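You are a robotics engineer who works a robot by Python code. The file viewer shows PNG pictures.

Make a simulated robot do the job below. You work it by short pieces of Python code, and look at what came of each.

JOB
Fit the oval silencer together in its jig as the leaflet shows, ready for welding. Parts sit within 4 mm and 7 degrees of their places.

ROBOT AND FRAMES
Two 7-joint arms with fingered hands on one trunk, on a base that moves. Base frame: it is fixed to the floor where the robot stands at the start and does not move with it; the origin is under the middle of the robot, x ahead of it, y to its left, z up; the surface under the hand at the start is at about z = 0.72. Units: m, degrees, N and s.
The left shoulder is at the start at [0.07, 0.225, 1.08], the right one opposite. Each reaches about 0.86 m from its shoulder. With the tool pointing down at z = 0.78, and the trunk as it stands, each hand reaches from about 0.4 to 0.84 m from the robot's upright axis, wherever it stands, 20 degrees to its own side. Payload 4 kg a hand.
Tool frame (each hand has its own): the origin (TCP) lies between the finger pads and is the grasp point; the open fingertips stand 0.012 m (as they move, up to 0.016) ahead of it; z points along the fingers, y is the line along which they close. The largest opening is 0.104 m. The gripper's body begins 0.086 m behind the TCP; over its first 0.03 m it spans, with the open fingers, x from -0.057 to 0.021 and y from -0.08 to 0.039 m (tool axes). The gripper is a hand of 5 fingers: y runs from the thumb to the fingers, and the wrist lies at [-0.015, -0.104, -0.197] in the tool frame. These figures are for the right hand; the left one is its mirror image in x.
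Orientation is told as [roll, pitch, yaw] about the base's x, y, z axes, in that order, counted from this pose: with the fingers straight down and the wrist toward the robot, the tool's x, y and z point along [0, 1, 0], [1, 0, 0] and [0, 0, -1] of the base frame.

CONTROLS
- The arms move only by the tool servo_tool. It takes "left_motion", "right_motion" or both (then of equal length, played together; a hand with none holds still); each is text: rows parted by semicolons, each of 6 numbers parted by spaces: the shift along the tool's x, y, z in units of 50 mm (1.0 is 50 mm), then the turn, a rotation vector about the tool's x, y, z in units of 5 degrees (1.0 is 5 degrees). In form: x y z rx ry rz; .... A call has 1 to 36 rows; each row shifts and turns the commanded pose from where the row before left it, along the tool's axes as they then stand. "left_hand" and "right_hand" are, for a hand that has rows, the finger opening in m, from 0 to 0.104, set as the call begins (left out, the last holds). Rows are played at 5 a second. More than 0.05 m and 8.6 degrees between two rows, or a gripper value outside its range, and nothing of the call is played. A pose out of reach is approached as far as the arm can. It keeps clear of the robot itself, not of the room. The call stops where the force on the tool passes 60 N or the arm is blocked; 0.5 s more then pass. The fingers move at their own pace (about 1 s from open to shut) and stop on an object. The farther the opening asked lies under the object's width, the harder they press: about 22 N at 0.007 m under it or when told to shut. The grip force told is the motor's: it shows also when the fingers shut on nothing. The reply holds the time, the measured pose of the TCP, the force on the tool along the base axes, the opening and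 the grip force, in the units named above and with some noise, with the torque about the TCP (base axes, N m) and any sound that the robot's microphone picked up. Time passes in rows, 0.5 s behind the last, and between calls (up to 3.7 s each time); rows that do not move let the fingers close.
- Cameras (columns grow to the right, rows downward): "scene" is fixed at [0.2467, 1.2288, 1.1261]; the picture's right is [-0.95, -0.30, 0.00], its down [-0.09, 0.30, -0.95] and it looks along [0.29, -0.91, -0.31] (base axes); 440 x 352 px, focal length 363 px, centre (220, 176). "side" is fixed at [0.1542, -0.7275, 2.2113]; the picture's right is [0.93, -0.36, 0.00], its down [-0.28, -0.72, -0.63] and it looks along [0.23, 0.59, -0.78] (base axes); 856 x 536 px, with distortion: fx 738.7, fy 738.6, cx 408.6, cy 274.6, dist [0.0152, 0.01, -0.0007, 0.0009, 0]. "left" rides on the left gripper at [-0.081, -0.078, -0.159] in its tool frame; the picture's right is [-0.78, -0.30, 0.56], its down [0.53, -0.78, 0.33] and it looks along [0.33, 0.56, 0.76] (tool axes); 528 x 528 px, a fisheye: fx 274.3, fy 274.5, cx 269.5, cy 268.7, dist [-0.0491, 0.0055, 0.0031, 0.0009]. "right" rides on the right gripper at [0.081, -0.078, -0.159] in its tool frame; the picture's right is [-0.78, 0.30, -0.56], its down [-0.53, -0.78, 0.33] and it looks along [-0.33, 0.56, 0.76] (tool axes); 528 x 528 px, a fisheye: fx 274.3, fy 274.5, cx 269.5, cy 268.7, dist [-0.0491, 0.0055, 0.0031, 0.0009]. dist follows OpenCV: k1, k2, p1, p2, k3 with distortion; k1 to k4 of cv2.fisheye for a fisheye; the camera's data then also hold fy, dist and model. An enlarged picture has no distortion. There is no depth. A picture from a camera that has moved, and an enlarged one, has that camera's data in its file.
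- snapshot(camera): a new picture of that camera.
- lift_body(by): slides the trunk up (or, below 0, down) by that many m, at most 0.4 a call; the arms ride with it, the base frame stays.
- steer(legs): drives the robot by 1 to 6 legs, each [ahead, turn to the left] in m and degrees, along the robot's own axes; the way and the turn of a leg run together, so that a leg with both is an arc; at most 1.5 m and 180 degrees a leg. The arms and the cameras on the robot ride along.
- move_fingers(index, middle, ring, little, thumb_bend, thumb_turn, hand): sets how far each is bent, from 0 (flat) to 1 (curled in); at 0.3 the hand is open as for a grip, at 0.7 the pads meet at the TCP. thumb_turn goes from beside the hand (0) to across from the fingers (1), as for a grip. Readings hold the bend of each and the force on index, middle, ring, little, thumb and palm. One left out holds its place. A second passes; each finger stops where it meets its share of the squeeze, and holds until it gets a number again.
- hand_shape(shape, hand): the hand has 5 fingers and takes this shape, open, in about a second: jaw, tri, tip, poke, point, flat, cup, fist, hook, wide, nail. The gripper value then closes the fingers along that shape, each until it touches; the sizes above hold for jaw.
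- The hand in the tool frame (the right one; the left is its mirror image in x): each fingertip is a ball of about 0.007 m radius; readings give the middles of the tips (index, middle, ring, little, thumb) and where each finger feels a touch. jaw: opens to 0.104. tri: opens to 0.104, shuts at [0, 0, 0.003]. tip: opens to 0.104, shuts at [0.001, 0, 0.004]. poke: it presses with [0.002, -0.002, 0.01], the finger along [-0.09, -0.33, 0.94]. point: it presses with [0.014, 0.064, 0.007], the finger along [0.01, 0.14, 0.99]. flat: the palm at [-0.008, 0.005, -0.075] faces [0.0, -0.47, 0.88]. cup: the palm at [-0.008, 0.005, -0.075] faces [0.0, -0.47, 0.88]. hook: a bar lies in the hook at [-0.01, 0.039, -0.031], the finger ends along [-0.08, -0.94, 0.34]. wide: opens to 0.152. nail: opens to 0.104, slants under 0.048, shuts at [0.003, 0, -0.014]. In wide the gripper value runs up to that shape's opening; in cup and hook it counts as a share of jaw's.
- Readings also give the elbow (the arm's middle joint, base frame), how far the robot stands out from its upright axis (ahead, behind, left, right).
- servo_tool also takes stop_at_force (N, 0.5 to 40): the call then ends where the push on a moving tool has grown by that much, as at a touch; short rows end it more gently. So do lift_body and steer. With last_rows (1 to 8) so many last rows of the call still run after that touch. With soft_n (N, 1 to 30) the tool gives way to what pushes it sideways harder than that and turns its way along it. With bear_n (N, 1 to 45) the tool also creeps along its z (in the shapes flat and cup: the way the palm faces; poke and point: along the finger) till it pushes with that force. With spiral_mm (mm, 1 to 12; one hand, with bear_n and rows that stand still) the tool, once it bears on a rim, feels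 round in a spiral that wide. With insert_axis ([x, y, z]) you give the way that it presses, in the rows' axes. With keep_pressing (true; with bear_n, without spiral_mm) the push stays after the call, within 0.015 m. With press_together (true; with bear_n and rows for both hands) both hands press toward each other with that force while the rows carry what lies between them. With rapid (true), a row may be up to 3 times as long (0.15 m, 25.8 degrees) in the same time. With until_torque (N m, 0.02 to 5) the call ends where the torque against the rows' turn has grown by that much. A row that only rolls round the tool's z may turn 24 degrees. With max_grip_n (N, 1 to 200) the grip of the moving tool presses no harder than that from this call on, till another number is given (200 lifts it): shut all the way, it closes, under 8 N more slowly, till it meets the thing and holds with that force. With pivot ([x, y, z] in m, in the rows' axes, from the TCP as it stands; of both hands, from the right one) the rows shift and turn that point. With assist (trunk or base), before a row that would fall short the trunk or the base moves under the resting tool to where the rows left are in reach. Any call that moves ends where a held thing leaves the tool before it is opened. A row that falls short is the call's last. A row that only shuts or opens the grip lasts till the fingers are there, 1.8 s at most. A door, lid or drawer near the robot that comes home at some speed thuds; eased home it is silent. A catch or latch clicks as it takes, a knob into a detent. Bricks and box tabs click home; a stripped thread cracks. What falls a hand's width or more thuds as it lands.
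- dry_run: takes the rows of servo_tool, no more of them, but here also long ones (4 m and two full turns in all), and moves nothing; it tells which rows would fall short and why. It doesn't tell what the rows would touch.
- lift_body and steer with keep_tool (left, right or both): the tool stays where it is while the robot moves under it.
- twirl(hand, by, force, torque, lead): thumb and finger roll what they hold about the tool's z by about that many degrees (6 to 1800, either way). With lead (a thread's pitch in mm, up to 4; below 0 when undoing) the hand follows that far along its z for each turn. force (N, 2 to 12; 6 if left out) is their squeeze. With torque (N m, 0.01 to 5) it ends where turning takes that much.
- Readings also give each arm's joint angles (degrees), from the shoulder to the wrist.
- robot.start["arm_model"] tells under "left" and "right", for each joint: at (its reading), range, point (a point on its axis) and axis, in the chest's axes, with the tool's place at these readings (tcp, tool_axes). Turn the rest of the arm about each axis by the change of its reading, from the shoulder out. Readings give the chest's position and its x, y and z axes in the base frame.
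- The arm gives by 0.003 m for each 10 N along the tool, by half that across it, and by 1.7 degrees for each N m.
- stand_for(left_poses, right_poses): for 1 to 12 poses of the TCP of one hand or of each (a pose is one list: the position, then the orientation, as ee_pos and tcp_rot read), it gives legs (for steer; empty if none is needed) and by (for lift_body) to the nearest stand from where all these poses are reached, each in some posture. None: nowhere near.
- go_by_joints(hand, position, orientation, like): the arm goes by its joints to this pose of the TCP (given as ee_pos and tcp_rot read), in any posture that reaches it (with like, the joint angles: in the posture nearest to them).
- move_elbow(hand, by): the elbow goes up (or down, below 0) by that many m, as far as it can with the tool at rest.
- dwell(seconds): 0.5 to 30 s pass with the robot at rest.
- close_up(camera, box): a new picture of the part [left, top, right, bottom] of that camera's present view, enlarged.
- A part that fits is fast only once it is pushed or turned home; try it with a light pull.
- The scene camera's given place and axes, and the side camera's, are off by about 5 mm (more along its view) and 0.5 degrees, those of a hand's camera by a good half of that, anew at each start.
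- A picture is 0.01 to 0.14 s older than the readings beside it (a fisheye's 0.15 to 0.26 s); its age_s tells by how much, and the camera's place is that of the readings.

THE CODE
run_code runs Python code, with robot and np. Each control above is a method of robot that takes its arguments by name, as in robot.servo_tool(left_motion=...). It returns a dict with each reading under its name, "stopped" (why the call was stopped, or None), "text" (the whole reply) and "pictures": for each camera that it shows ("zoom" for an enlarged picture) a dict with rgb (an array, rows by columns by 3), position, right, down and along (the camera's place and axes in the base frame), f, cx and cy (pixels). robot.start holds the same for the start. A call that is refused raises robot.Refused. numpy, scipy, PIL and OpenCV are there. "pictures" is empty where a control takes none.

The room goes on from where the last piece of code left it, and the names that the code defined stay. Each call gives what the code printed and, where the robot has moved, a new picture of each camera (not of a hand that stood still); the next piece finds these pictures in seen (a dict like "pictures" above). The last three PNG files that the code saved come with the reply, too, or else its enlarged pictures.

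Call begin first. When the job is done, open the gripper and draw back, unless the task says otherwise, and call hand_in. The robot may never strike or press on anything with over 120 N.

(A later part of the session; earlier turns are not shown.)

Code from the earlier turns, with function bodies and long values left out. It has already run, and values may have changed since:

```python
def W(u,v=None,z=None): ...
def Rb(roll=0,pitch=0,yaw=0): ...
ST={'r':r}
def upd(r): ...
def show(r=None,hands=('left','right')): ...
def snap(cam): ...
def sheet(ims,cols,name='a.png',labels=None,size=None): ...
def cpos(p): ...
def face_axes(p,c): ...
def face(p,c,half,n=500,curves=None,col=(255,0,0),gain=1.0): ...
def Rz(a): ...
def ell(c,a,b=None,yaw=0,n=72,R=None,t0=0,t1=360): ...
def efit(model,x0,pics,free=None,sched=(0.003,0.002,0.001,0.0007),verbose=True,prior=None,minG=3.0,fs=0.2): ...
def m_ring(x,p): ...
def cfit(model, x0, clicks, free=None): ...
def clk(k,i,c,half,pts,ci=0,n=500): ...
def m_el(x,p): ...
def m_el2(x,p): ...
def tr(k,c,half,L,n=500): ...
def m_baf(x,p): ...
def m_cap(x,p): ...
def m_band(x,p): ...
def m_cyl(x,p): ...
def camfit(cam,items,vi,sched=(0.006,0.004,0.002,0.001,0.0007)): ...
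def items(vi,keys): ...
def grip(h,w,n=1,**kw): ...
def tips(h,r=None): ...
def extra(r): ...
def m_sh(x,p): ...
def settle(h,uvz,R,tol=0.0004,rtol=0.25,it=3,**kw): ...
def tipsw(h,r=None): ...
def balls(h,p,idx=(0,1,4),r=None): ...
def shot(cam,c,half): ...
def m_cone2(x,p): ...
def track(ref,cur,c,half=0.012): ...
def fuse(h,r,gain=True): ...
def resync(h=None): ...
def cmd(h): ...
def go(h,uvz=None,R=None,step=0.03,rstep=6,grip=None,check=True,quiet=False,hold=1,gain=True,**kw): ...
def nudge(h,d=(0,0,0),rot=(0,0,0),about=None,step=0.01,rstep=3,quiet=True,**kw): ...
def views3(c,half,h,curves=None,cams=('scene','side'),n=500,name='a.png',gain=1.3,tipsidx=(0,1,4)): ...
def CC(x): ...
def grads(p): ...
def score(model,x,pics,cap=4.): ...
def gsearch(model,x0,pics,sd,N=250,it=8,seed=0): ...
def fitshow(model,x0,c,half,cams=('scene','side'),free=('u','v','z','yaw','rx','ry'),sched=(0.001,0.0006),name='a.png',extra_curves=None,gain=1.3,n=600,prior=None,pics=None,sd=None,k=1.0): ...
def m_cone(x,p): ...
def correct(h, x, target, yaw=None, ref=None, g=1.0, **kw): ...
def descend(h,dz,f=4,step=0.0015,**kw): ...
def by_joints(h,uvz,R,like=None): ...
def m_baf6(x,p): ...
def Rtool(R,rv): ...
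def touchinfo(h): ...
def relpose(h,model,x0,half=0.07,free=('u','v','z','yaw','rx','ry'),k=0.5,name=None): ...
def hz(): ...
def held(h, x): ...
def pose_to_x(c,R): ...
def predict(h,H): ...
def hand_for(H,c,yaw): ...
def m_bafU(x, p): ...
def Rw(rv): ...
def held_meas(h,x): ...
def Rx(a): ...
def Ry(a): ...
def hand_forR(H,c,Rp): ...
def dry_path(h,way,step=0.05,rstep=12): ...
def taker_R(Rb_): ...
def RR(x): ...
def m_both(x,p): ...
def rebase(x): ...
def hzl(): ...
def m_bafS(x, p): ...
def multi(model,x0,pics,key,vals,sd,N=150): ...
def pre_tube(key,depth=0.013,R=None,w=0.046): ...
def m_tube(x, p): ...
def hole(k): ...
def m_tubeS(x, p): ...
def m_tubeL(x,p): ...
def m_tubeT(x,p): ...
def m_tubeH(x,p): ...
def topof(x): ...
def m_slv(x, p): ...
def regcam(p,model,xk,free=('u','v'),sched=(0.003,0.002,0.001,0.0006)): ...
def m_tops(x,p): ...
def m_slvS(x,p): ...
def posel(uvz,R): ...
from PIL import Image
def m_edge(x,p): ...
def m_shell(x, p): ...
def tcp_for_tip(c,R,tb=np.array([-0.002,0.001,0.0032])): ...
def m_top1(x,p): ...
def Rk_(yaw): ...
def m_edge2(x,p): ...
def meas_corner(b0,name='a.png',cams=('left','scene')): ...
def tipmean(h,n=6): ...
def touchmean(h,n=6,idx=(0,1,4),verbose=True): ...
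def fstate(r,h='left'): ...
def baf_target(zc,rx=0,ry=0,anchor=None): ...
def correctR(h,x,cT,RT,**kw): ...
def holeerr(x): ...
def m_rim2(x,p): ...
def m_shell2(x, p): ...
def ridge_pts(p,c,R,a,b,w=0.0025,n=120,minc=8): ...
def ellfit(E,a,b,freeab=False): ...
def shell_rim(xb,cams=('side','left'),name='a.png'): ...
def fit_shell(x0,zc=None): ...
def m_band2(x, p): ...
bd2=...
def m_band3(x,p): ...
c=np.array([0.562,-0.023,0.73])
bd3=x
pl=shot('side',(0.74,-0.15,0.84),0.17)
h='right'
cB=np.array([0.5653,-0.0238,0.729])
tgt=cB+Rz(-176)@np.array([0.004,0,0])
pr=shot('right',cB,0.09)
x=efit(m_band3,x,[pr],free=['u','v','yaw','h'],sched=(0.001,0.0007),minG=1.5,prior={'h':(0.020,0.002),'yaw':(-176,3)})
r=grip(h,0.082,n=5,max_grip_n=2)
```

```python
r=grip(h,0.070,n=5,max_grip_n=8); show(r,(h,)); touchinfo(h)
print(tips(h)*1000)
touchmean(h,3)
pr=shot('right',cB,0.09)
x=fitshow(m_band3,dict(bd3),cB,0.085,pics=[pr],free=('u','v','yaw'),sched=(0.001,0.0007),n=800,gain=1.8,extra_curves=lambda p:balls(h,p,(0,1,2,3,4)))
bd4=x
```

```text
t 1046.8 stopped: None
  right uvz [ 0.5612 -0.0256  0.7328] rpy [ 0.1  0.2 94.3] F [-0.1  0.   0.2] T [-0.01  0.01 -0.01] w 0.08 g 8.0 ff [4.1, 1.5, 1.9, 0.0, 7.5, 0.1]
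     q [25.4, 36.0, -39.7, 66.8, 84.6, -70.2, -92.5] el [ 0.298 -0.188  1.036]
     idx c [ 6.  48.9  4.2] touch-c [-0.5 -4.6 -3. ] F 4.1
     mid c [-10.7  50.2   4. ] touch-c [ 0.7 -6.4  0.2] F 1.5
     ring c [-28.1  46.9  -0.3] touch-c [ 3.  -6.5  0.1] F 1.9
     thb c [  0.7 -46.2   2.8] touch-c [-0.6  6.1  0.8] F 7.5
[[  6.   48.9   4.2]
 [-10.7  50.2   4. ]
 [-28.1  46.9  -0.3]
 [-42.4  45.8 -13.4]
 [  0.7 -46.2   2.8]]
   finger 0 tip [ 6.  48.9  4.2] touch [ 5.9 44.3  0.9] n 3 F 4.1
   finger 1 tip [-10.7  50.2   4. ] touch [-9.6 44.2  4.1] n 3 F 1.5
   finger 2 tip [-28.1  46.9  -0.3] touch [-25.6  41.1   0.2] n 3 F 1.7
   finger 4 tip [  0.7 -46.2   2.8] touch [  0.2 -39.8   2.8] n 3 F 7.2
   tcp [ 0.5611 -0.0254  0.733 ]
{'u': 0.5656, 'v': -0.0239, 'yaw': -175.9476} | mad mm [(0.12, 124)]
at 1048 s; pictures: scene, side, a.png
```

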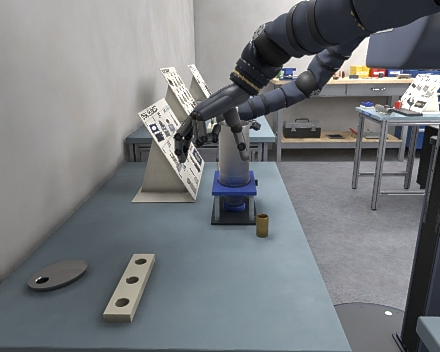

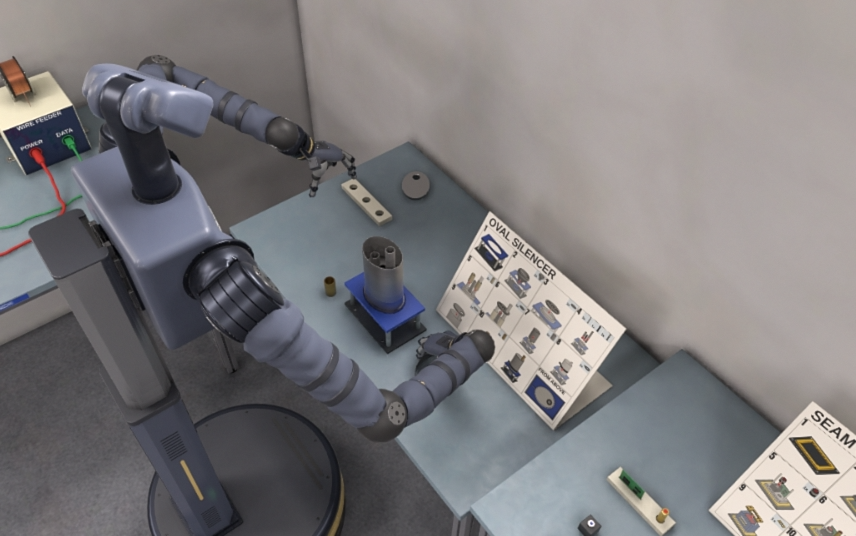

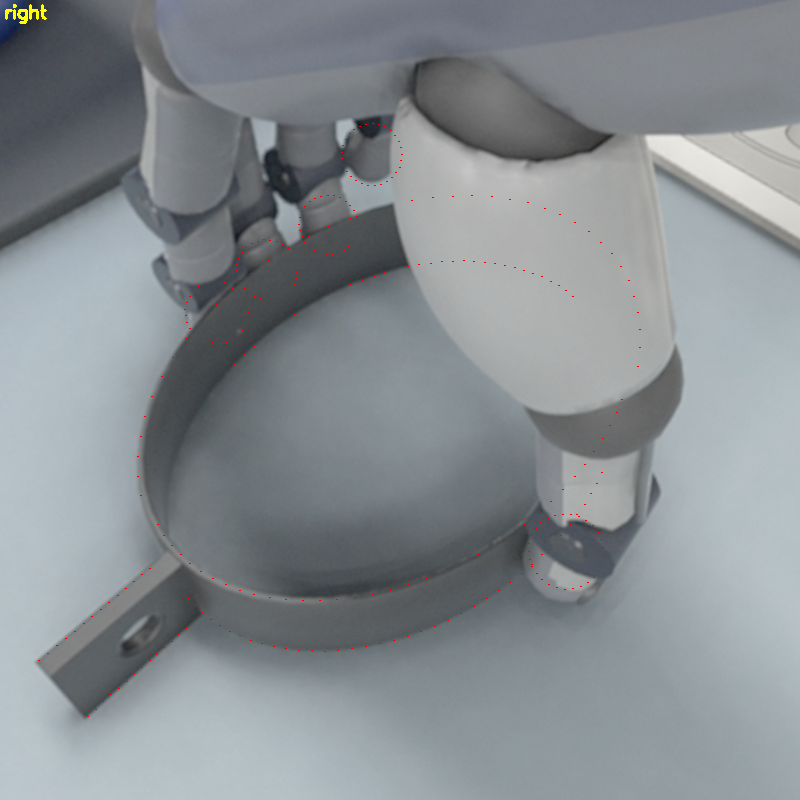

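```python
bd5=dict(bd4,z=0.719+bd4['h'])
HB=held(h,bd5)
r=nudge(h,(0,0,0.008),step=0.002); show(r,(h,)); touchinfo(h)
def predB(H,base): 
    y=predict(h,H); return dict(base,**y)
for k in range(2):
    x0=predB(HB,bd5); print('pred',{a:round(float(x0[a]),4) for a in('u','v','z','yaw','rx','ry')})
    pr=shot('right',CC(x0),0.09)
    x=fitshow(m_band2,x0,CC(x0)-[0,0,0.01],0.085,pics=[pr],sched=(0.001,0.0007),n=800,gain=1.8,k=0.5)
    touchmean(h,4)
```

```text
t 1051.9 stopped: None
  right uvz [ 0.5612 -0.0264  0.7408] rpy [ 0.1  0.2 94.3] F [-0.3 -0.3 -0.5] T [-0.02 -0.    0.02] w 0.0793 g 7.5 ff [4.4, 1.5, 1.7, 0.1, 7.4, 0.0]
     q [25.3, 36.7, -39.5, 68.5, 84.6, -70.6, -91.2] el [ 0.295 -0.192  1.036]
     idx c [ 6.  48.9  4.2] touch-c [ 0.4 -5.  -3.3] F 4.4
     mid c [-10.7  50.2   4. ] touch-c [-0.5 -6.5  0. ] F 1.5
     ring c [-28.1  46.9  -0.3] touch-c [ 2.2 -5.1  0.1] F 1.7
     thb c [  0.6 -45.9   3. ] touch-c [-0.1  6.4 -0.8] F 7.4
pred {'u': 0.5656, 'v': -0.0239, 'z': 0.7477, 'yaw': -175.9476, 'rx': -0.0, 'ry': 0.0}
{'u': 0.5654, 'v': -0.0232, 'z': 0.7488, 'yaw': -175.4019, 'rx': -0.8445, 'ry': -0.4473} | mad mm [(0.1, 126)]
   finger 0 tip [ 6.  48.9  4.2] touch [ 6.2 43.5  1. ] n 4 F 4.0
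   finger 1 tip [-11.4  49.9   4. ] touch [-10.6  43.9   3.8] n 4 F 1.6
   finger 2 tip [-27.5  46.9  -0.2] touch [-26.   42.    0.2] n 4 F 1.8
   finger 4 tip [  0.6 -45.9   3. ] touch [ -0.8 -40.    3.2] n 4 F 7.2
   tcp [ 0.5614 -0.0262  0.7408]
pred {'u': 0.5656, 'v': -0.0239, 'z': 0.7477, 'yaw': -175.9476, 'rx': -0.0, 'ry': 0.0}
{'u': 0.5658, 'v': -0.0228, 'z': 0.7483, 'yaw': -175.1143, 'rx': -0.6676, 'ry': -0.2681} | mad mm [(0.06, 125)]
   finger 0 tip [ 6.  48.9  4.2] touch [ 6.2 43.7  0.6] n 4 F 4.1
   finger 1 tip [-10.9  49.1   4.3] touch [-10.1  44.    3.9] n 4 F 1.8
   finger 2 tip [-27.3  46.9  -0.1] touch [-26.2  41.6  -0. ] n 4 F 1.5
   finger 4 tip [  0.7 -45.7   3.1] touch [ -0.1 -40.1   2.7] n 4 F 7.4
   tcp [ 0.5614 -0.0262  0.7408]
at 1060 s; pictures: scene, right, side, a.png
```

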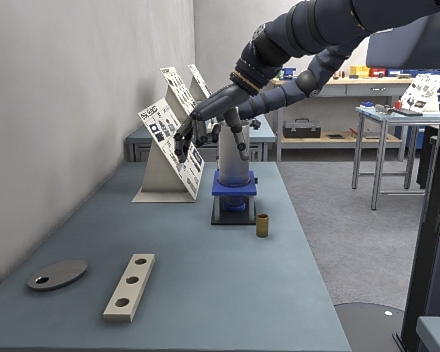

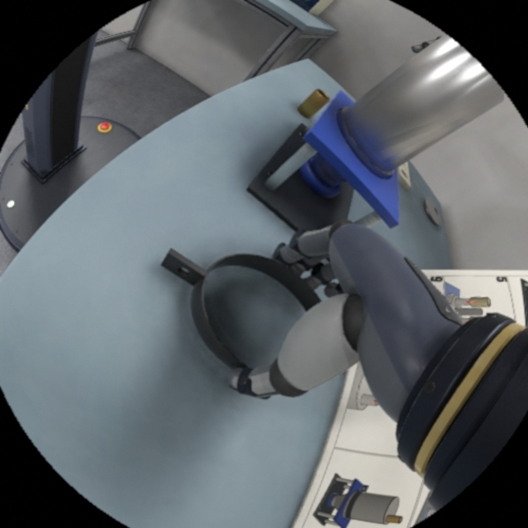

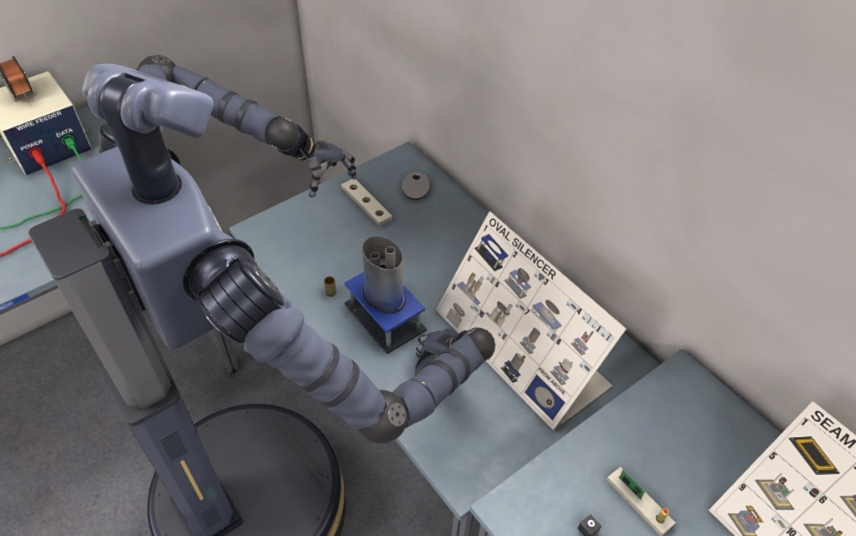

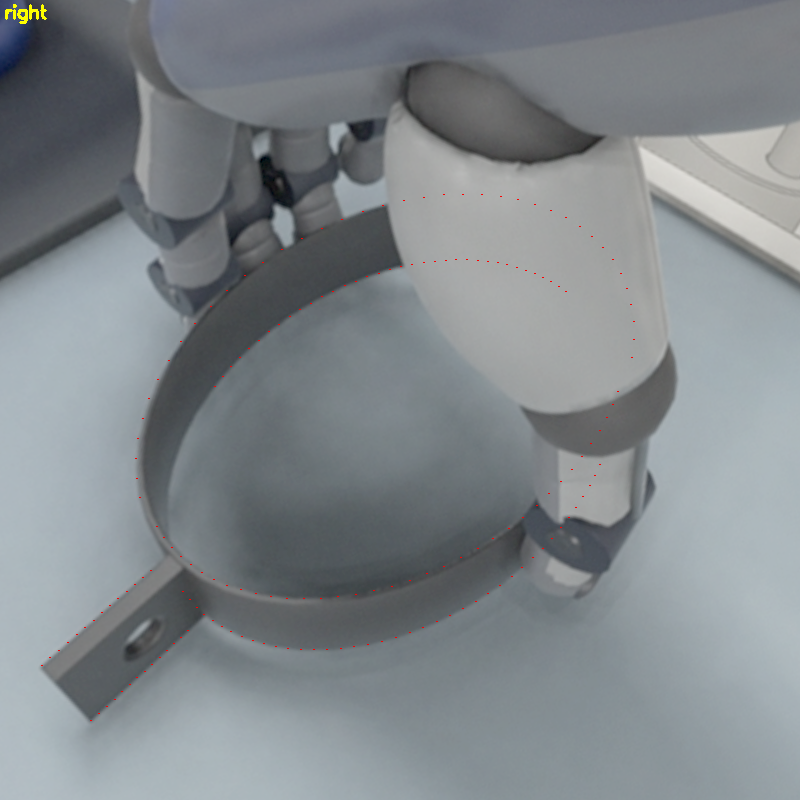

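```python
RL=Rtool(Rb(0,0,0),[0,-60,0])
print(cpos(ST['pics'][0]), cpos(snap('scene')))
print(dry_path('left',[((0.45,0.42,1.0),RL),((0.5586,0.33,1.0),RL),((0.5586,0.255,0.955),RL),((0.5586,0.255,0.824),RL)]))
print(dry_path('right',[((0.5617,-0.0247,0.86),Rb(0,0,94)),((0.55,-0.03,1.03),Rb(0,0,30)),((0.5586,0.185,1.03),Rb(0,0,-2)),((0.5586,0.185,0.958),Rb(0,0,-2))]))
```

```text
[ 0.4862 -0.1086  0.8989] [0.5661 1.1182 1.1261]
(13, 'every row is in reach')
(16, 'every row is in reach')
at 1062 s; pictures: scene, side
```

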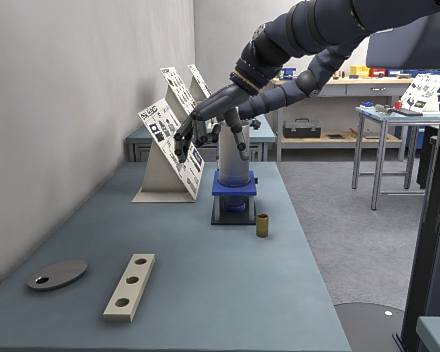

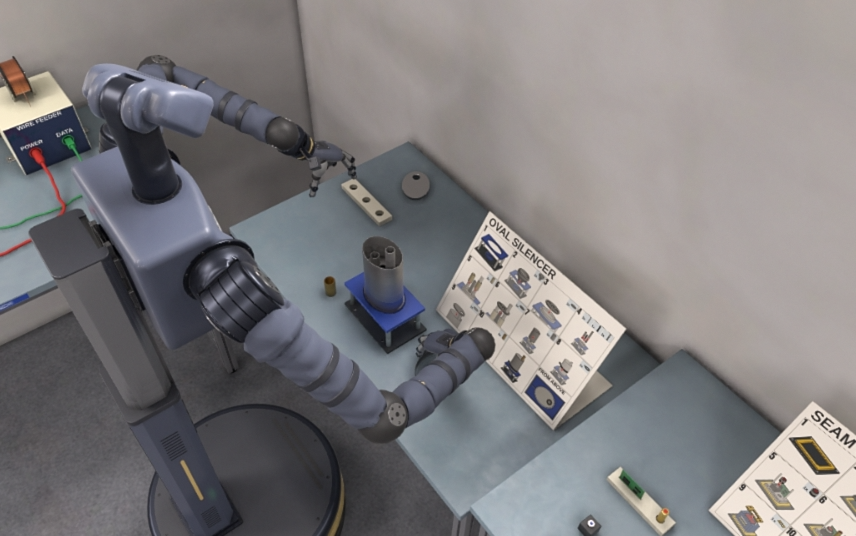

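```python
r=go('left',(0.45,0.42,1.0),RL,step=0.04,rstep=7,grip=0.03)
r=upd(robot.hand_shape(shape='tip',hand='left')); 
r=go(h,(0.5617,-0.0247,0.86),Rb(0,0,94),step=0.02,quiet=True,hold=0)
r=go(h,(0.55,-0.03,1.035),Rb(0,0,30),step=0.025,rstep=6,hold=0); touchinfo(h)
r=go(h,(0.5586,0.185,1.035),Rb(0,0,0),step=0.025,rstep=5,hold=2); touchinfo(h)
x0=predB(HB,bd5); print('pred',{a:round(float(x0[a]),4) for a in('u','v','z','yaw','rx','ry')})
x=fitshow(m_band2,x0,CC(x0)+[0,0.01,-0.01],0.085,cams=('scene','side','right'),sched=(0.001,0.0007),n=600,gain=1.6)
xb=x
```

```text
t 1067.9 stopped: None
  left uvz [0.453  0.4217 0.9986] rpy [-59.7  -0.3   0.1] F [ 0.3 -0.5  0.2] T [ 0.01 -0.01 -0.01] w 0.0298 g 0.1 ff [0.0, 0.0, 0.1, 0.0, 0.1, 0.0]
     q [-36.4, 44.9, 16.3, 130.6, 91.7, -40.2, 18.6] el [0.048 0.683 1.082]
t 1073.1 stopped: None
  right uvz [ 0.5514 -0.0313  1.0364] rpy [ 0.2  0.  30.1] F [ 0.4 -0.2 -1.6] T [ 0.02 -0.01  0.  ] w 0.0803 g 7.5 ff [3.9, 1.8, 1.6, 0.0, 7.4, 0.1]
     q [23.7, 62.8, -21.5, 127.7, 63.1, -72.5, 15.2] el [ 0.249 -0.296  1.14 ]
     idx c [ 6.  48.9  4.2] touch-c [ 0.4 -4.7 -3.7] F 3.9
     mid c [-10.9  49.1   4.3] touch-c [ 0.7 -5.7 -0.4] F 1.8
     ring c [-27.3  46.9  -0.1] touch-c [ 0.9 -5.7  0.4] F 1.6
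     thb c [ -0.5 -45.3   3. ] touch-c [0.8 5.7 0.3] F 7.4
t 1075.7 stopped: None
  right uvz [0.5579 0.1846 1.0346] rpy [-0.2  0.   0.2] F [ 0.3  0.3 -1.3] T [0.   0.01 0.  ] w 0.0805 g 7.7 ff [4.1, 2.1, 1.7, 0.1, 7.7, 0.0]
     q [44.3, 16.2, -53.2, 123.6, 17.0, -113.9, 60.1] el [ 0.399 -0.081  1.053]
     idx c [ 6.  48.9  4.2] touch-c [-1.1 -5.8 -0.6] F 4.1
     mid c [-10.9  49.1   4.3] touch-c [ 0.7 -3.9 -0.6] F 2.1
     ring c [-27.3  46.9  -0.1] touch-c [ 2.7 -5.4  0.4] F 1.7
     thb c [  0.8 -44.9   2.3] touch-c [-0.1  4.8  0.2] F 7.7
pred {'u': 0.5592, 'v': 0.1809, 'z': 1.0413, 'yaw': 90.0274, 'rx': -0.0416, 'ry': -0.0334}
Traceback (most recent call last):
  File "code187", line 7, in <module>
    x=fitshow(m_band2,x0,CC(x0)+[0,0.01,-0.01],0.085,cams=('scene','side','right'),sched=(0.001,0.0007),n=600,gain=1.6)
  File "code36", line 31, in fitshow
    x=efit(model,x,pics,free=list(free),sched=sched,prior=prior)
  File "code22", line 66, in efit
    so=least_squares(res,[x[k] for k in free],loss='cauchy',f_scale=max(fs,s*1000/5),x_scale='jac'); x.update(zip(free,so.x))
ValueError: could not broadcast input array from shape (290,) into shape (318,)
at 1076 s; pictures: scene, right, left, side, 2129_zoom.png, 2131_zoom.png, 2133_zoom.png
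```

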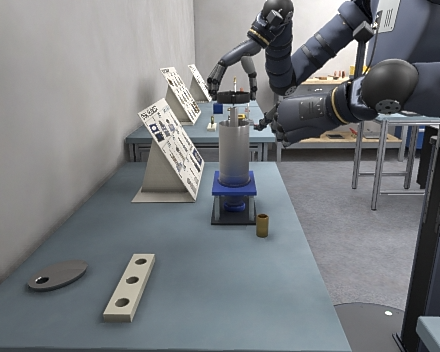

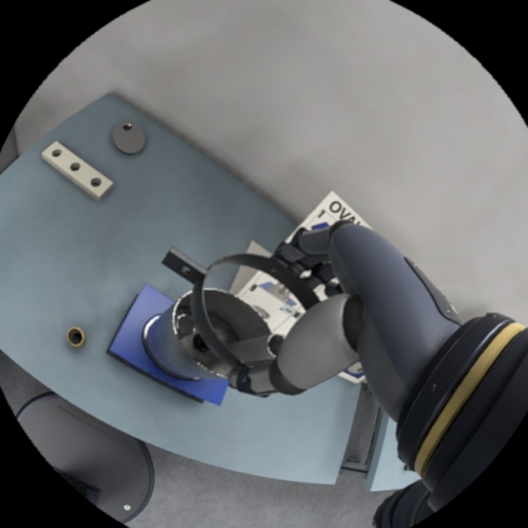

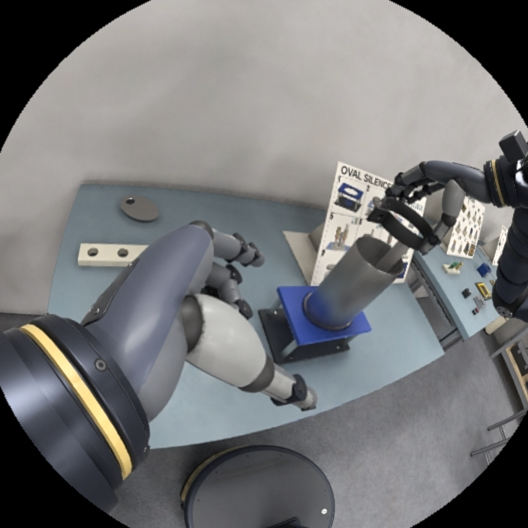

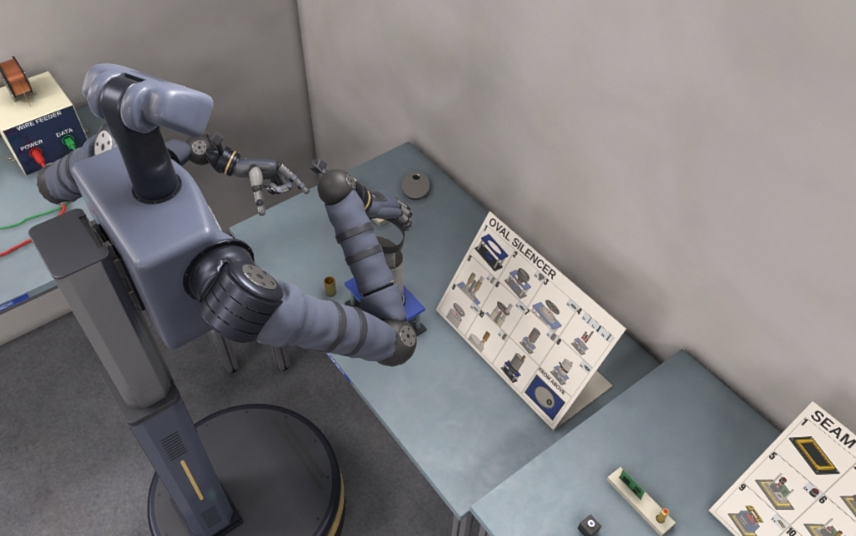

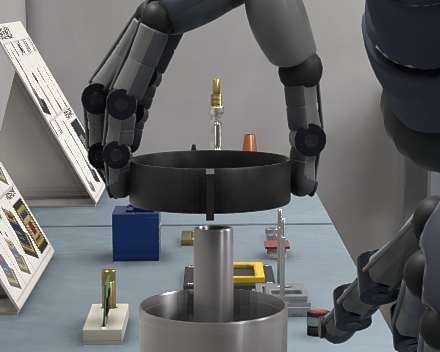

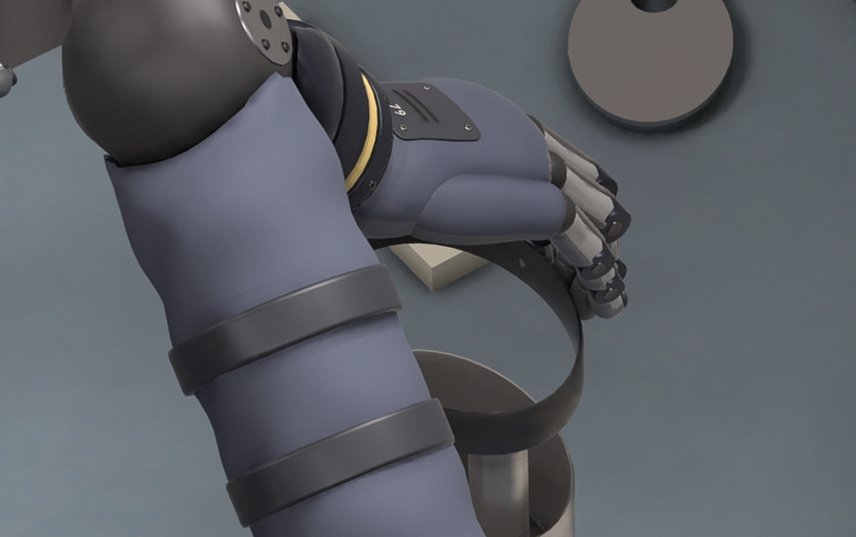

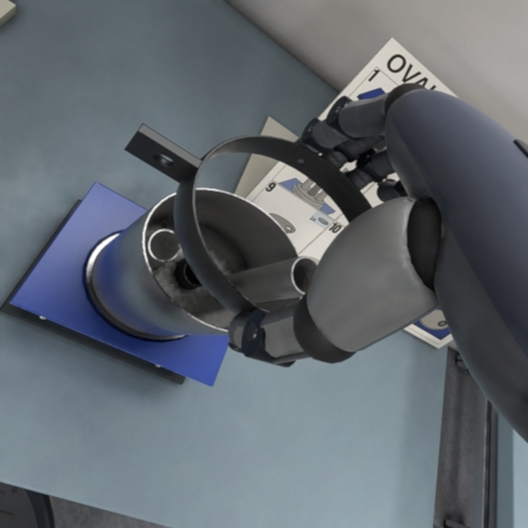

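```python
def m_band4(x,p):  # origin: centre of the top rim; x axis toward the tab
    c=CC(x);R=RR(x);ax=R[:,2]; d=(cpos(p)-c)@R; a=x['a'];b=a-0.016;t=x['t'];hh=x['h']; vi=p.get('vi')
    q=np.array([d[0]/a,d[1]/b]); nq=np.linalg.norm(q); th=np.degrees(np.arctan2(q[1],q[0])); dl=np.degrees(np.arccos(min(1,1/nq)))
    out=[ell(c,a-0.0002,b-0.0002,R=R,n=40,t0=th+dl+5,t1=th+355-dl),ell(c-hh*ax,a-0.0002,b-0.0002,R=R,n=40,t0=th-dl+5,t1=th+dl-5)]
    if vi in x.get('innerv',('right','side')):
        out+=[ell(c,a-t+0.0002,b-t+0.0002,R=R,n=36,t0=th-65,t1=th+65)]
    if vi in x.get('innerb',('right','side')):
        out+=[ell(c-hh*ax,a-t+0.0002,b-t+0.0002,R=R,n=36,t0=th+120,t1=th+240)]
    w=x['w']; e=a+x['lt']
    if vi!='scene':
        s=x.get('s',1)
        out+=[np.linspace(c+R@[a+0.004,-s*w,0],c+R@[e-0.001,-s*w,0],14),np.linspace(c+R@[a+0.004,s*w,-hh],c+R@[e-0.001,s*w,-hh],14),np.linspace(c+R@[e,s*w,-0.002],c+R@[e,s*w,-hh+0.002],10)]
    else:
        out+=[np.linspace(c+R@[e,s_*w,-0.002],c+R@[e,s_*w,-hh+0.002],10) for s_ in (1,-1)]
    if vi in('scene','left'):
        for s_ in (1,-1):
            ee=c+R@[a*np.cos(np.radians(th+s_*dl)),b*np.sin(np.radians(th+s_*dl)),0]
            out.append(np.linspace(ee-0.002*ax,ee-(hh-0.002)*ax,10))
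    return out
r=go(h,(0.5586,0.185,0.990),Rb(0,0,0),step=0.006,hold=2,stop_at_force=3); touchinfo(h)
x0=predB(HB,bd5); x0['h']=0.019; x0['z']-=0.002
c=CC(x0)+[0,0.01,-0.02]
pics=[shot(cam,c,0.085) for cam in('scene','left','right')]
xs=fitshow(m_band4,x0,c,0.08,pics=pics,free=('u','v','z','yaw','rx','ry','h'),sched=(0.001,0.0007),n=700,gain=1.6,prior={'h':(0.019,0.002)},extra_curves=lambda p:[ell([0.5586,0.1808,0.9647],0.056,0.040,90.7)])
```

```text
t 1080.3 stopped: None
  right uvz [0.5585 0.1845 0.9892] rpy [-0.2  0.   0.2] F [-0.1  0.3 -1.3] T [ 0.01  0.02 -0.01] w 0.08 g 8.2 ff [4.2, 2.0, 1.6, 0.0, 7.5, 0.0]
     q [39.6, 18.4, -56.3, 121.6, 12.9, -107.0, 60.9] el [ 0.38  -0.092  1.039]
     idx c [ 6.  48.9  4.2] touch-c [ 0.4 -5.  -0.3] F 4.2
     mid c [-10.9  49.1   4.3] touch-c [-0.4 -4.1  0.1] F 2.0
     ring c [-27.3  46.9  -0.1] touch-c [ 0.9 -4.3  0.2] F 1.6
     thb c [ -0.2 -44.9   2.7] touch-c [ 0.2  4.5 -0.2] F 7.5
{'u': 0.5613, 'v': 0.1811, 'z': 0.9957, 'yaw': 90.4522, 'rx': -0.0871, 'ry': 0.3528, 'h': 0.02} | mad mm [(0.25, 92), (0.4, 56), (0.11, 119)]
at 1080 s; pictures: scene, right, side
```

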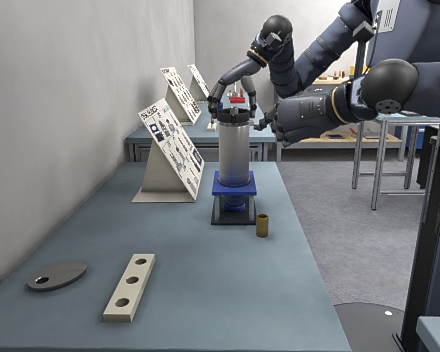

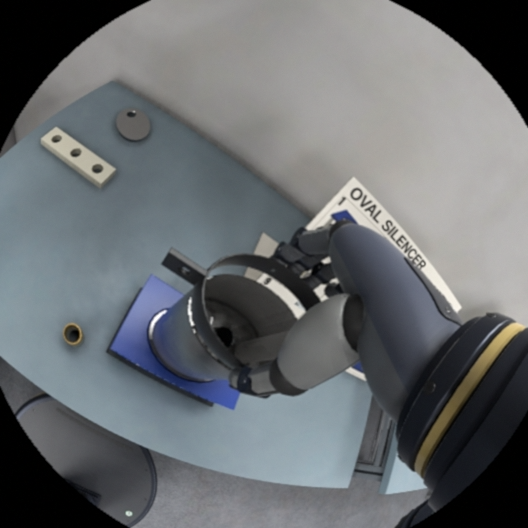

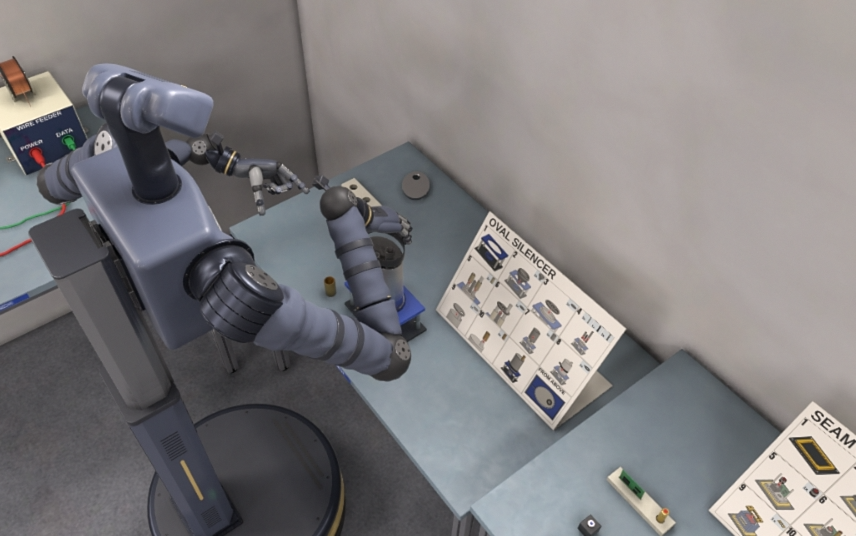

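```python
def m_rim(x,p):
    c=CC(x);R=RR(x); d=(cpos(p)-c)@R; a,b=0.056,0.040; ax=R[:,2]
    q=np.array([d[0]/a,d[1]/b]); nq=np.linalg.norm(q); th=np.degrees(np.arctan2(q[1],q[0])); dl=np.degrees(np.arccos(min(1,1/nq)))
    out=[ell(c,a-0.0002,b-0.0002,R=R,n=40,t0=th-dl+5,t1=th+dl-5)]
    for s_ in (1,-1):
        ee=c+R@[a*np.cos(np.radians(th+s_*dl)),b*np.sin(np.radians(th+s_*dl)),0]
        out.append(np.linspace(ee-0.002*ax,ee-0.05*ax,25))
    return out
S0={'u':0.5586,'v':0.1808,'z':0.9647,'yaw':90.7,'rx':0,'ry':0}
sheet([face(p,c,0.08,700,m_band4(xs,p)+m_rim(S0,p),gain=1.6) for p in pics],3,'b1.png',[p['vi'] for p in pics])
```

```text
at 1080 s; pictures: none, as the robot has not moved
```

```python
for p,nm in zip(pics,'abc'):
    Image.fromarray(face(p,c,0.08,700,m_band4(xs,p)+m_rim(S0,p),gain=1.6)).save(nm+'.png')
```

```text
at 1080 s; pictures: a.png, b.png, c.png
```

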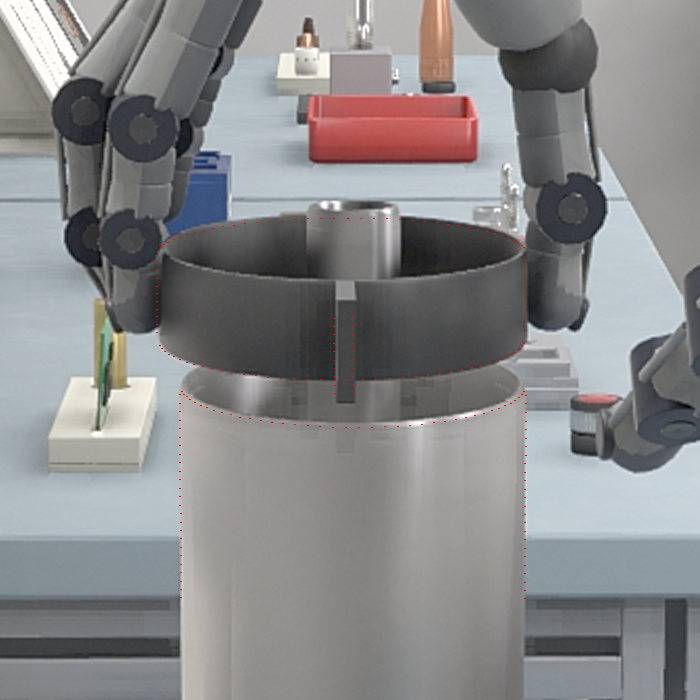

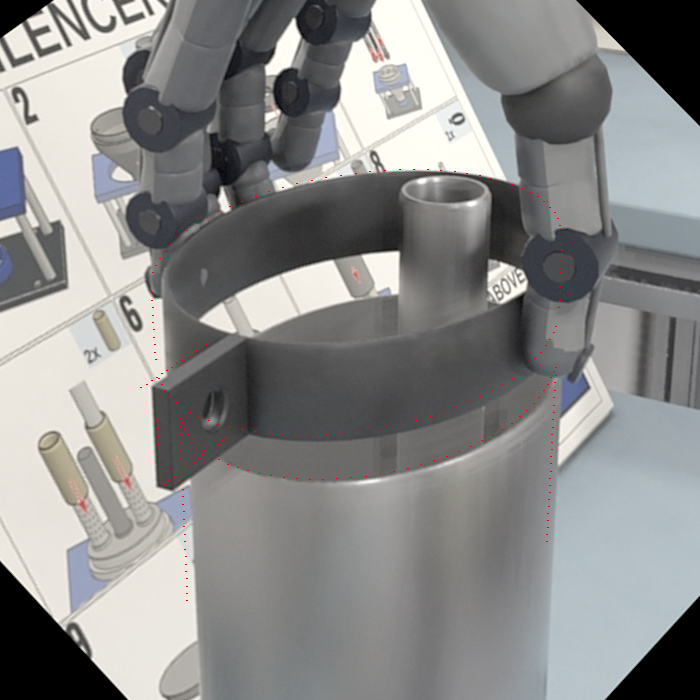

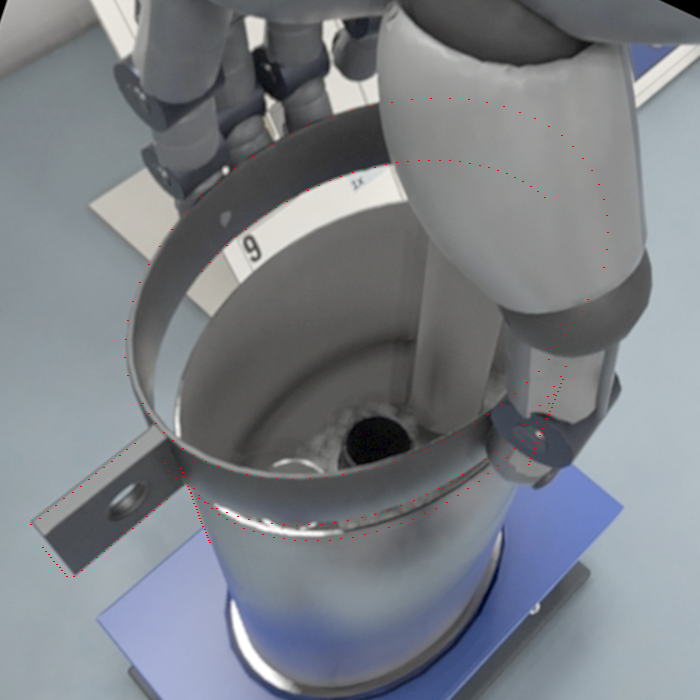

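```python
def reg2(p,model,xk,sd=0.002,verbose=True):
    c_=CC(xk); e1,e2=face_axes(p,c_)
    def mm(y,q): 
        d=y['s1']*e1+y['s2']*e2
        return model(dict(xk,u=xk['u']+d[0],v=xk['v']+d[1],z=xk['z']+d[2]),q)
    y=gsearch(mm,{'s1':0,'s2':0},[p],{'s1':sd,'s2':sd},N=80,it=5)
    y=efit(mm,y,[p],sched=(0.001,0.0006),verbose=verbose)
    d=y['s1']*e1+y['s2']*e2; q=dict(p); q['position']=np.array(p['position'])-W(d); return q
def m_rim2(x,p):
    out=m_rim(x,p)
    if p['vi'] in('left','right'):
        c=CC(x);R=RR(x); d=(cpos(p)-c)@R; th=np.degrees(np.arctan2(d[1]/0.04,d[0]/0.056))
        out.append(ell(c,0.0558,0.0398,R=R,n=30,t0=th+130,t1=th+230))
    return out
def m_band5(x,p): return m_band4(dict(x,s=1),p)
qs=[reg2(p,m_rim2,S0) for p in pics]
x=dict(xs,a=0.0585)
x=gsearch(m_band4,x,qs,{'u':0.001,'v':0.001,'z':0.001,'yaw':1,'rx':1,'ry':1})
x=efit(m_band4,x,qs,free=['u','v','z','yaw','rx','ry','h','a','lt'],sched=(0.001,0.0006),minG=2)
xs=x
for p,nm in zip(qs,'abc'):
    Image.fromarray(face(p,c,0.08,700,m_band4(xs,p)+m_rim2(S0,p),gain=1.6)).save(nm+'.png')
```

```text
{'s1': -0.0002, 's2': -0.001} | mad mm [(0.11, 90)]
{'s1': 0.0015, 's2': 0.0005} | mad mm [(0.14, 82)]
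{'s1': -0.0002, 's2': -0.0011} | mad mm [(0.12, 59)]
{'u': 0.5611, 'v': 0.1815, 'z': 0.9961, 'yaw': 90.4477, 'rx': -0.1062, 'ry': -0.1943, 'h': 0.0206, 'a': 0.0582, 'lt': 0.0268} | mad mm [(0.21, 108), (0.36, 55), (0.12, 131)]
at 1080 s; pictures: a.png, b.png, c.png
```

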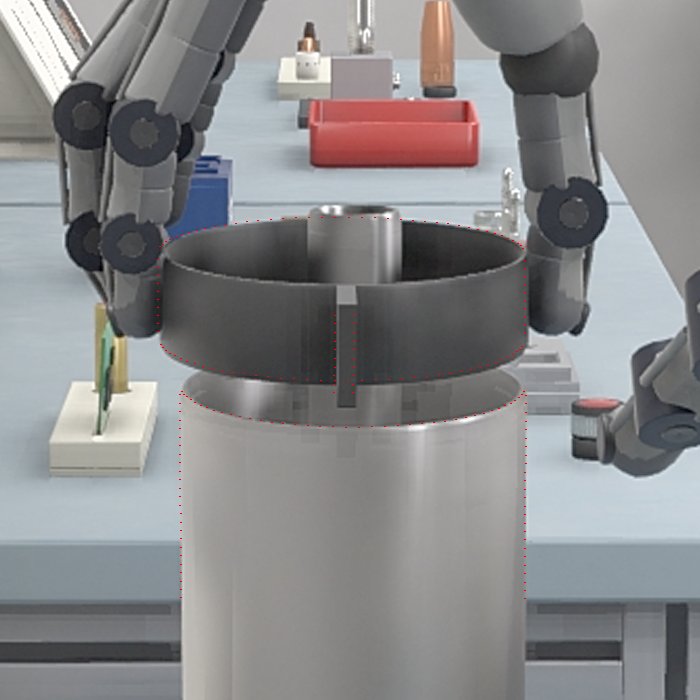

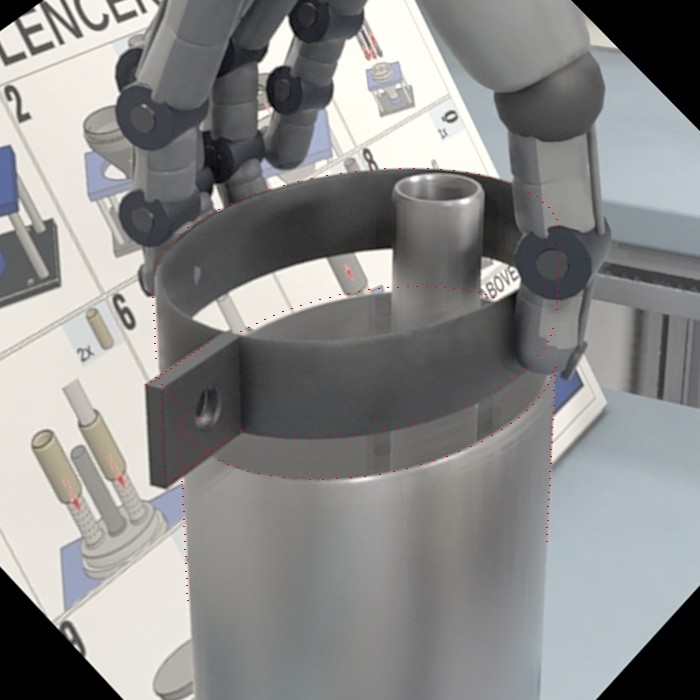

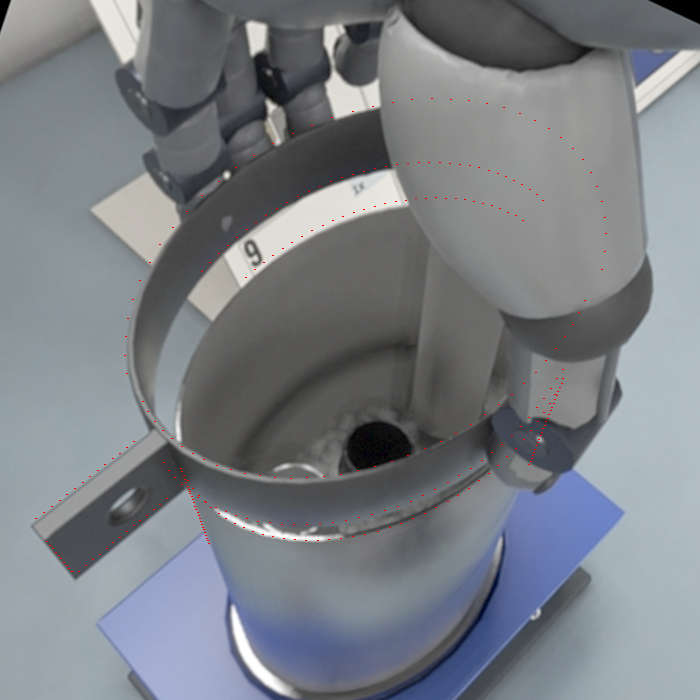

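```python
def m_rim3(x,p):
    c=CC(x);R=RR(x); d=(cpos(p)-c)@R; a,b=x['a'],x['b']; ax=R[:,2]
    q=np.array([d[0]/a,d[1]/b]); nq=np.linalg.norm(q); th=np.degrees(np.arctan2(q[1],q[0])); dl=np.degrees(np.arccos(min(1,1/nq)))
    out=[]
    if p['vi']=='scene' or x.get('near',0): out+=[ell(c,a-0.0002,b-0.0002,R=R,n=30,t0=th-dl+5,t1=th+dl-5)]
    for s_ in (1,-1):
        ee=c+R@[a*np.cos(np.radians(th+s_*dl)),b*np.sin(np.radians(th+s_*dl)),0]
        out.append(np.linspace(ee-x.get('s0',0.012)*ax,ee-0.06*ax,30))
    if p['vi'] in('left','right') and x.get('far',1): out.append(ell(c,a-0.0002,b-0.0002,R=R,n=30,t0=th+150,t1=th+240))
    return out
def m_joint(x,p):
    vi=p['vi']; e1,e2=face_axes(p,CC(S0)); d=x[vi+'1']*e1+x[vi+'2']*e2
    s=dict(S0,a=x['sa'],b=x['sb'],far=x.get('far',1),near=x.get('near',0),s0=x.get('s0',0.012))
    return [C+d for C in m_band4(x,p)+m_rim3(s,p)]
xj=dict(xs,sa=0.055,sb=0.039,scene1=-0.0002,scene2=-0.001,left1=0.002,left2=0.0,right1=0.0,right2=0.0,near=1)
keys=['scene1','scene2','left1','left2','right1','right2']
xj=gsearch(m_joint,xj,pics,{**{k:0.0007 for k in keys},'u':0.0005,'v':0.001,'z':0.0005},N=200,it=8)
xj=efit(m_joint,xj,pics,free=keys+['u','v','z','yaw','rx','ry','h','a','lt','sa','sb'],sched=(0.0012,0.0008,0.0005),minG=2)
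for p,nm in zip(pics,'abc'):
    Image.fromarray(face(p,c,0.08,700,m_joint(xj,p),gain=1.6)).save(nm+'.png')
```

```text
{'scene1': 0.0003, 'scene2': -0.0006, 'left1': 0.002, 'left2': 0.0006, 'right1': -0.0005, 'right2': -0.0001, 'u': 0.5612, 'v': 0.1812, 'z': 0.9963, 'yaw': 90.3603, 'rx': 0.1006, 'ry': -0.0941, 'h': 0.0215, 'a': 0.0583, 'lt': 0.0266, 'sa': 0.0553, 'sb': 0.0394} | mad mm [(0.14, 196), (0.11, 213), (0.14, 213)]
at 1080 s; pictures: a.png, b.png, c.png
```

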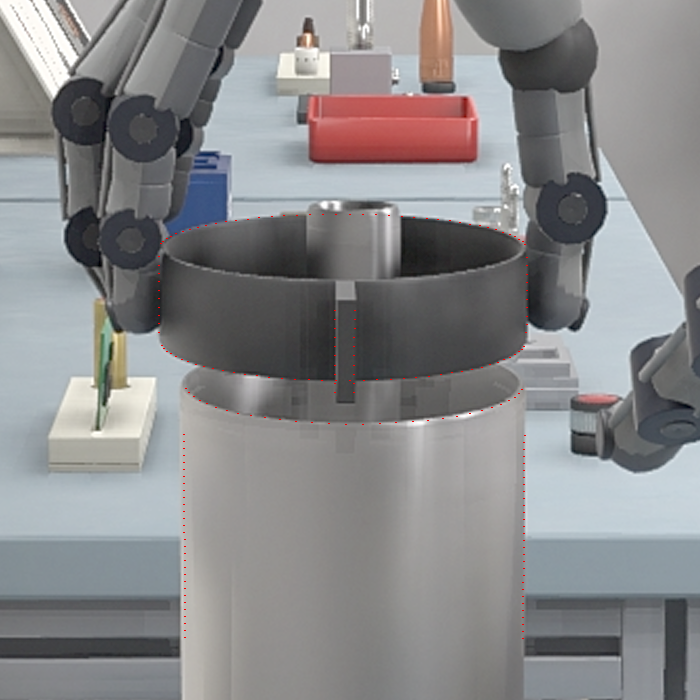

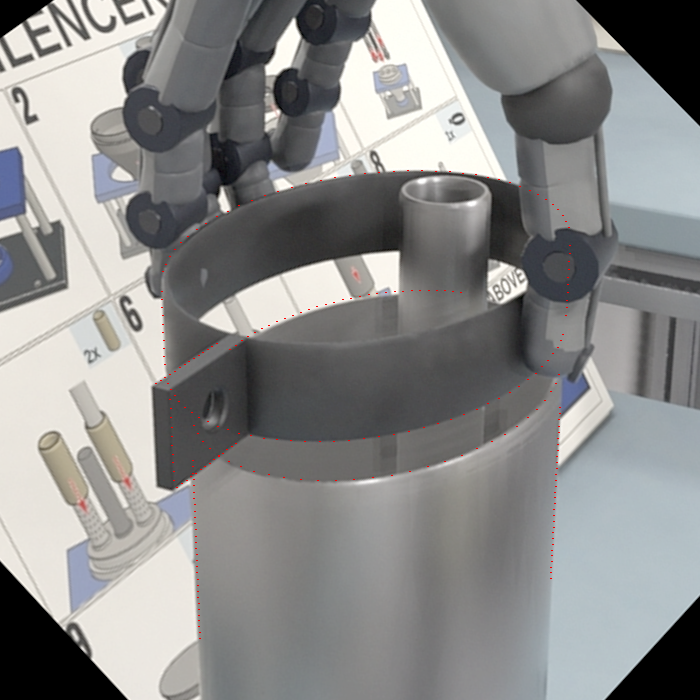

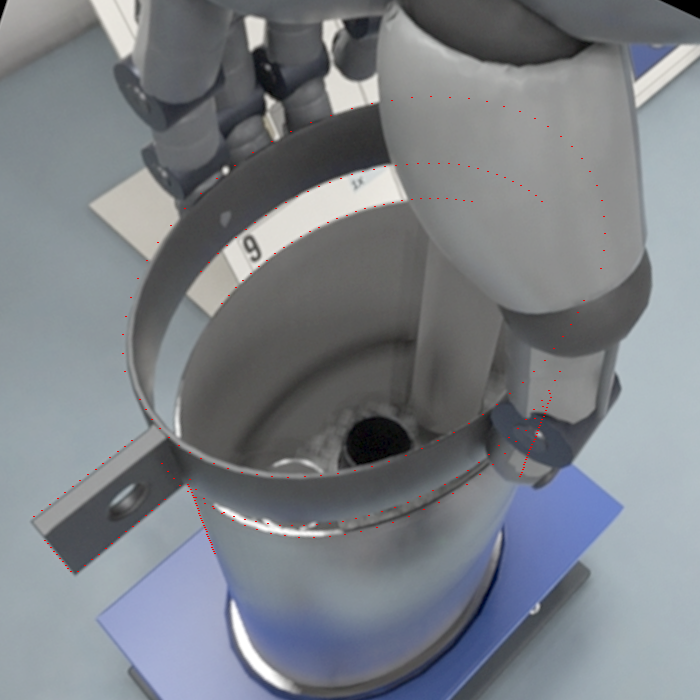

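```python
r=correct(h,xj,(0.5586,0.1808,0.9885),yaw=90.7,step=0.003,stop_at_force=3,max_grip_n=5); r=upd(robot.dwell(seconds=0.6)); show(r,(h,)); touchinfo(h)
c=np.array([0.5586,0.19,0.968])
pics=[shot(cam,c,0.085) for cam in('scene','left','right')]
x0=dict(xj,u=0.5586,v=0.1808,z=0.9885,yaw=90.7,rx=0,ry=0,near=0)
x0=gsearch(m_joint,x0,pics,{**{k:0.0006 for k in keys},'u':0.0007,'v':0.0007,'z':0.001},N=200,it=8)
xk=efit(m_joint,x0,pics,free=keys+['u','v','z','yaw','rx','ry'],sched=(0.0012,0.0008,0.0005),minG=2,prior={'scene2':(-0.0006,0.0002)})
for p,nm in zip(pics,'abc'):
    Image.fromarray(face(p,c,0.08,700,m_joint(xk,p),gain=1.6)).save(nm+'.png')
```

```text
correct d mm [-2.6 -0.4 -7.8] rot [-0.1   0.09  0.34]
t 1084.1 stopped: None
  right uvz [0.5553 0.1849 0.9815] rpy [-0.1  0.   0.3] F [-0.3 -0.  -1.2] T [ 0.01 -0.03  0.01] w 0.0799 g 5.2 ff [3.0, 1.1, 1.0, 0.0, 5.1, 0.0]
     q [38.6, 18.9, -56.8, 121.8, 12.1, -106.2, 61.2] el [ 0.375 -0.094  1.034]
     idx c [ 6.  48.9  4.2] touch-c [ 0.8 -5.7 -1.7] F 3.0
     mid c [-10.2  50.8   3.1] touch-c [ 0.3 -7.2  0.1] F 1.1
     ring c [-27.3  46.9  -0.1] touch-c [ 1.4 -4.8  0.1] F 1.0
     thb c [  0.2 -46.1   3. ] touch-c [ 0.9  6.3 -0.9] F 5.1
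{'scene1': 0.0004, 'scene2': -0.0009, 'left1': 0.0014, 'left2': 0.0011, 'right1': -0.0008, 'right2': -0.0009, 'u': 0.5577, 'v': 0.18, 'z': 0.9881, 'yaw': 90.4223, 'rx': -1.3962, 'ry': 0.6618} | mad mm [(0.17, 189), (0.13, 183), (0.15, 157)]
at 1084 s; pictures: scene, right, side, a.png, b.png, c.png
```

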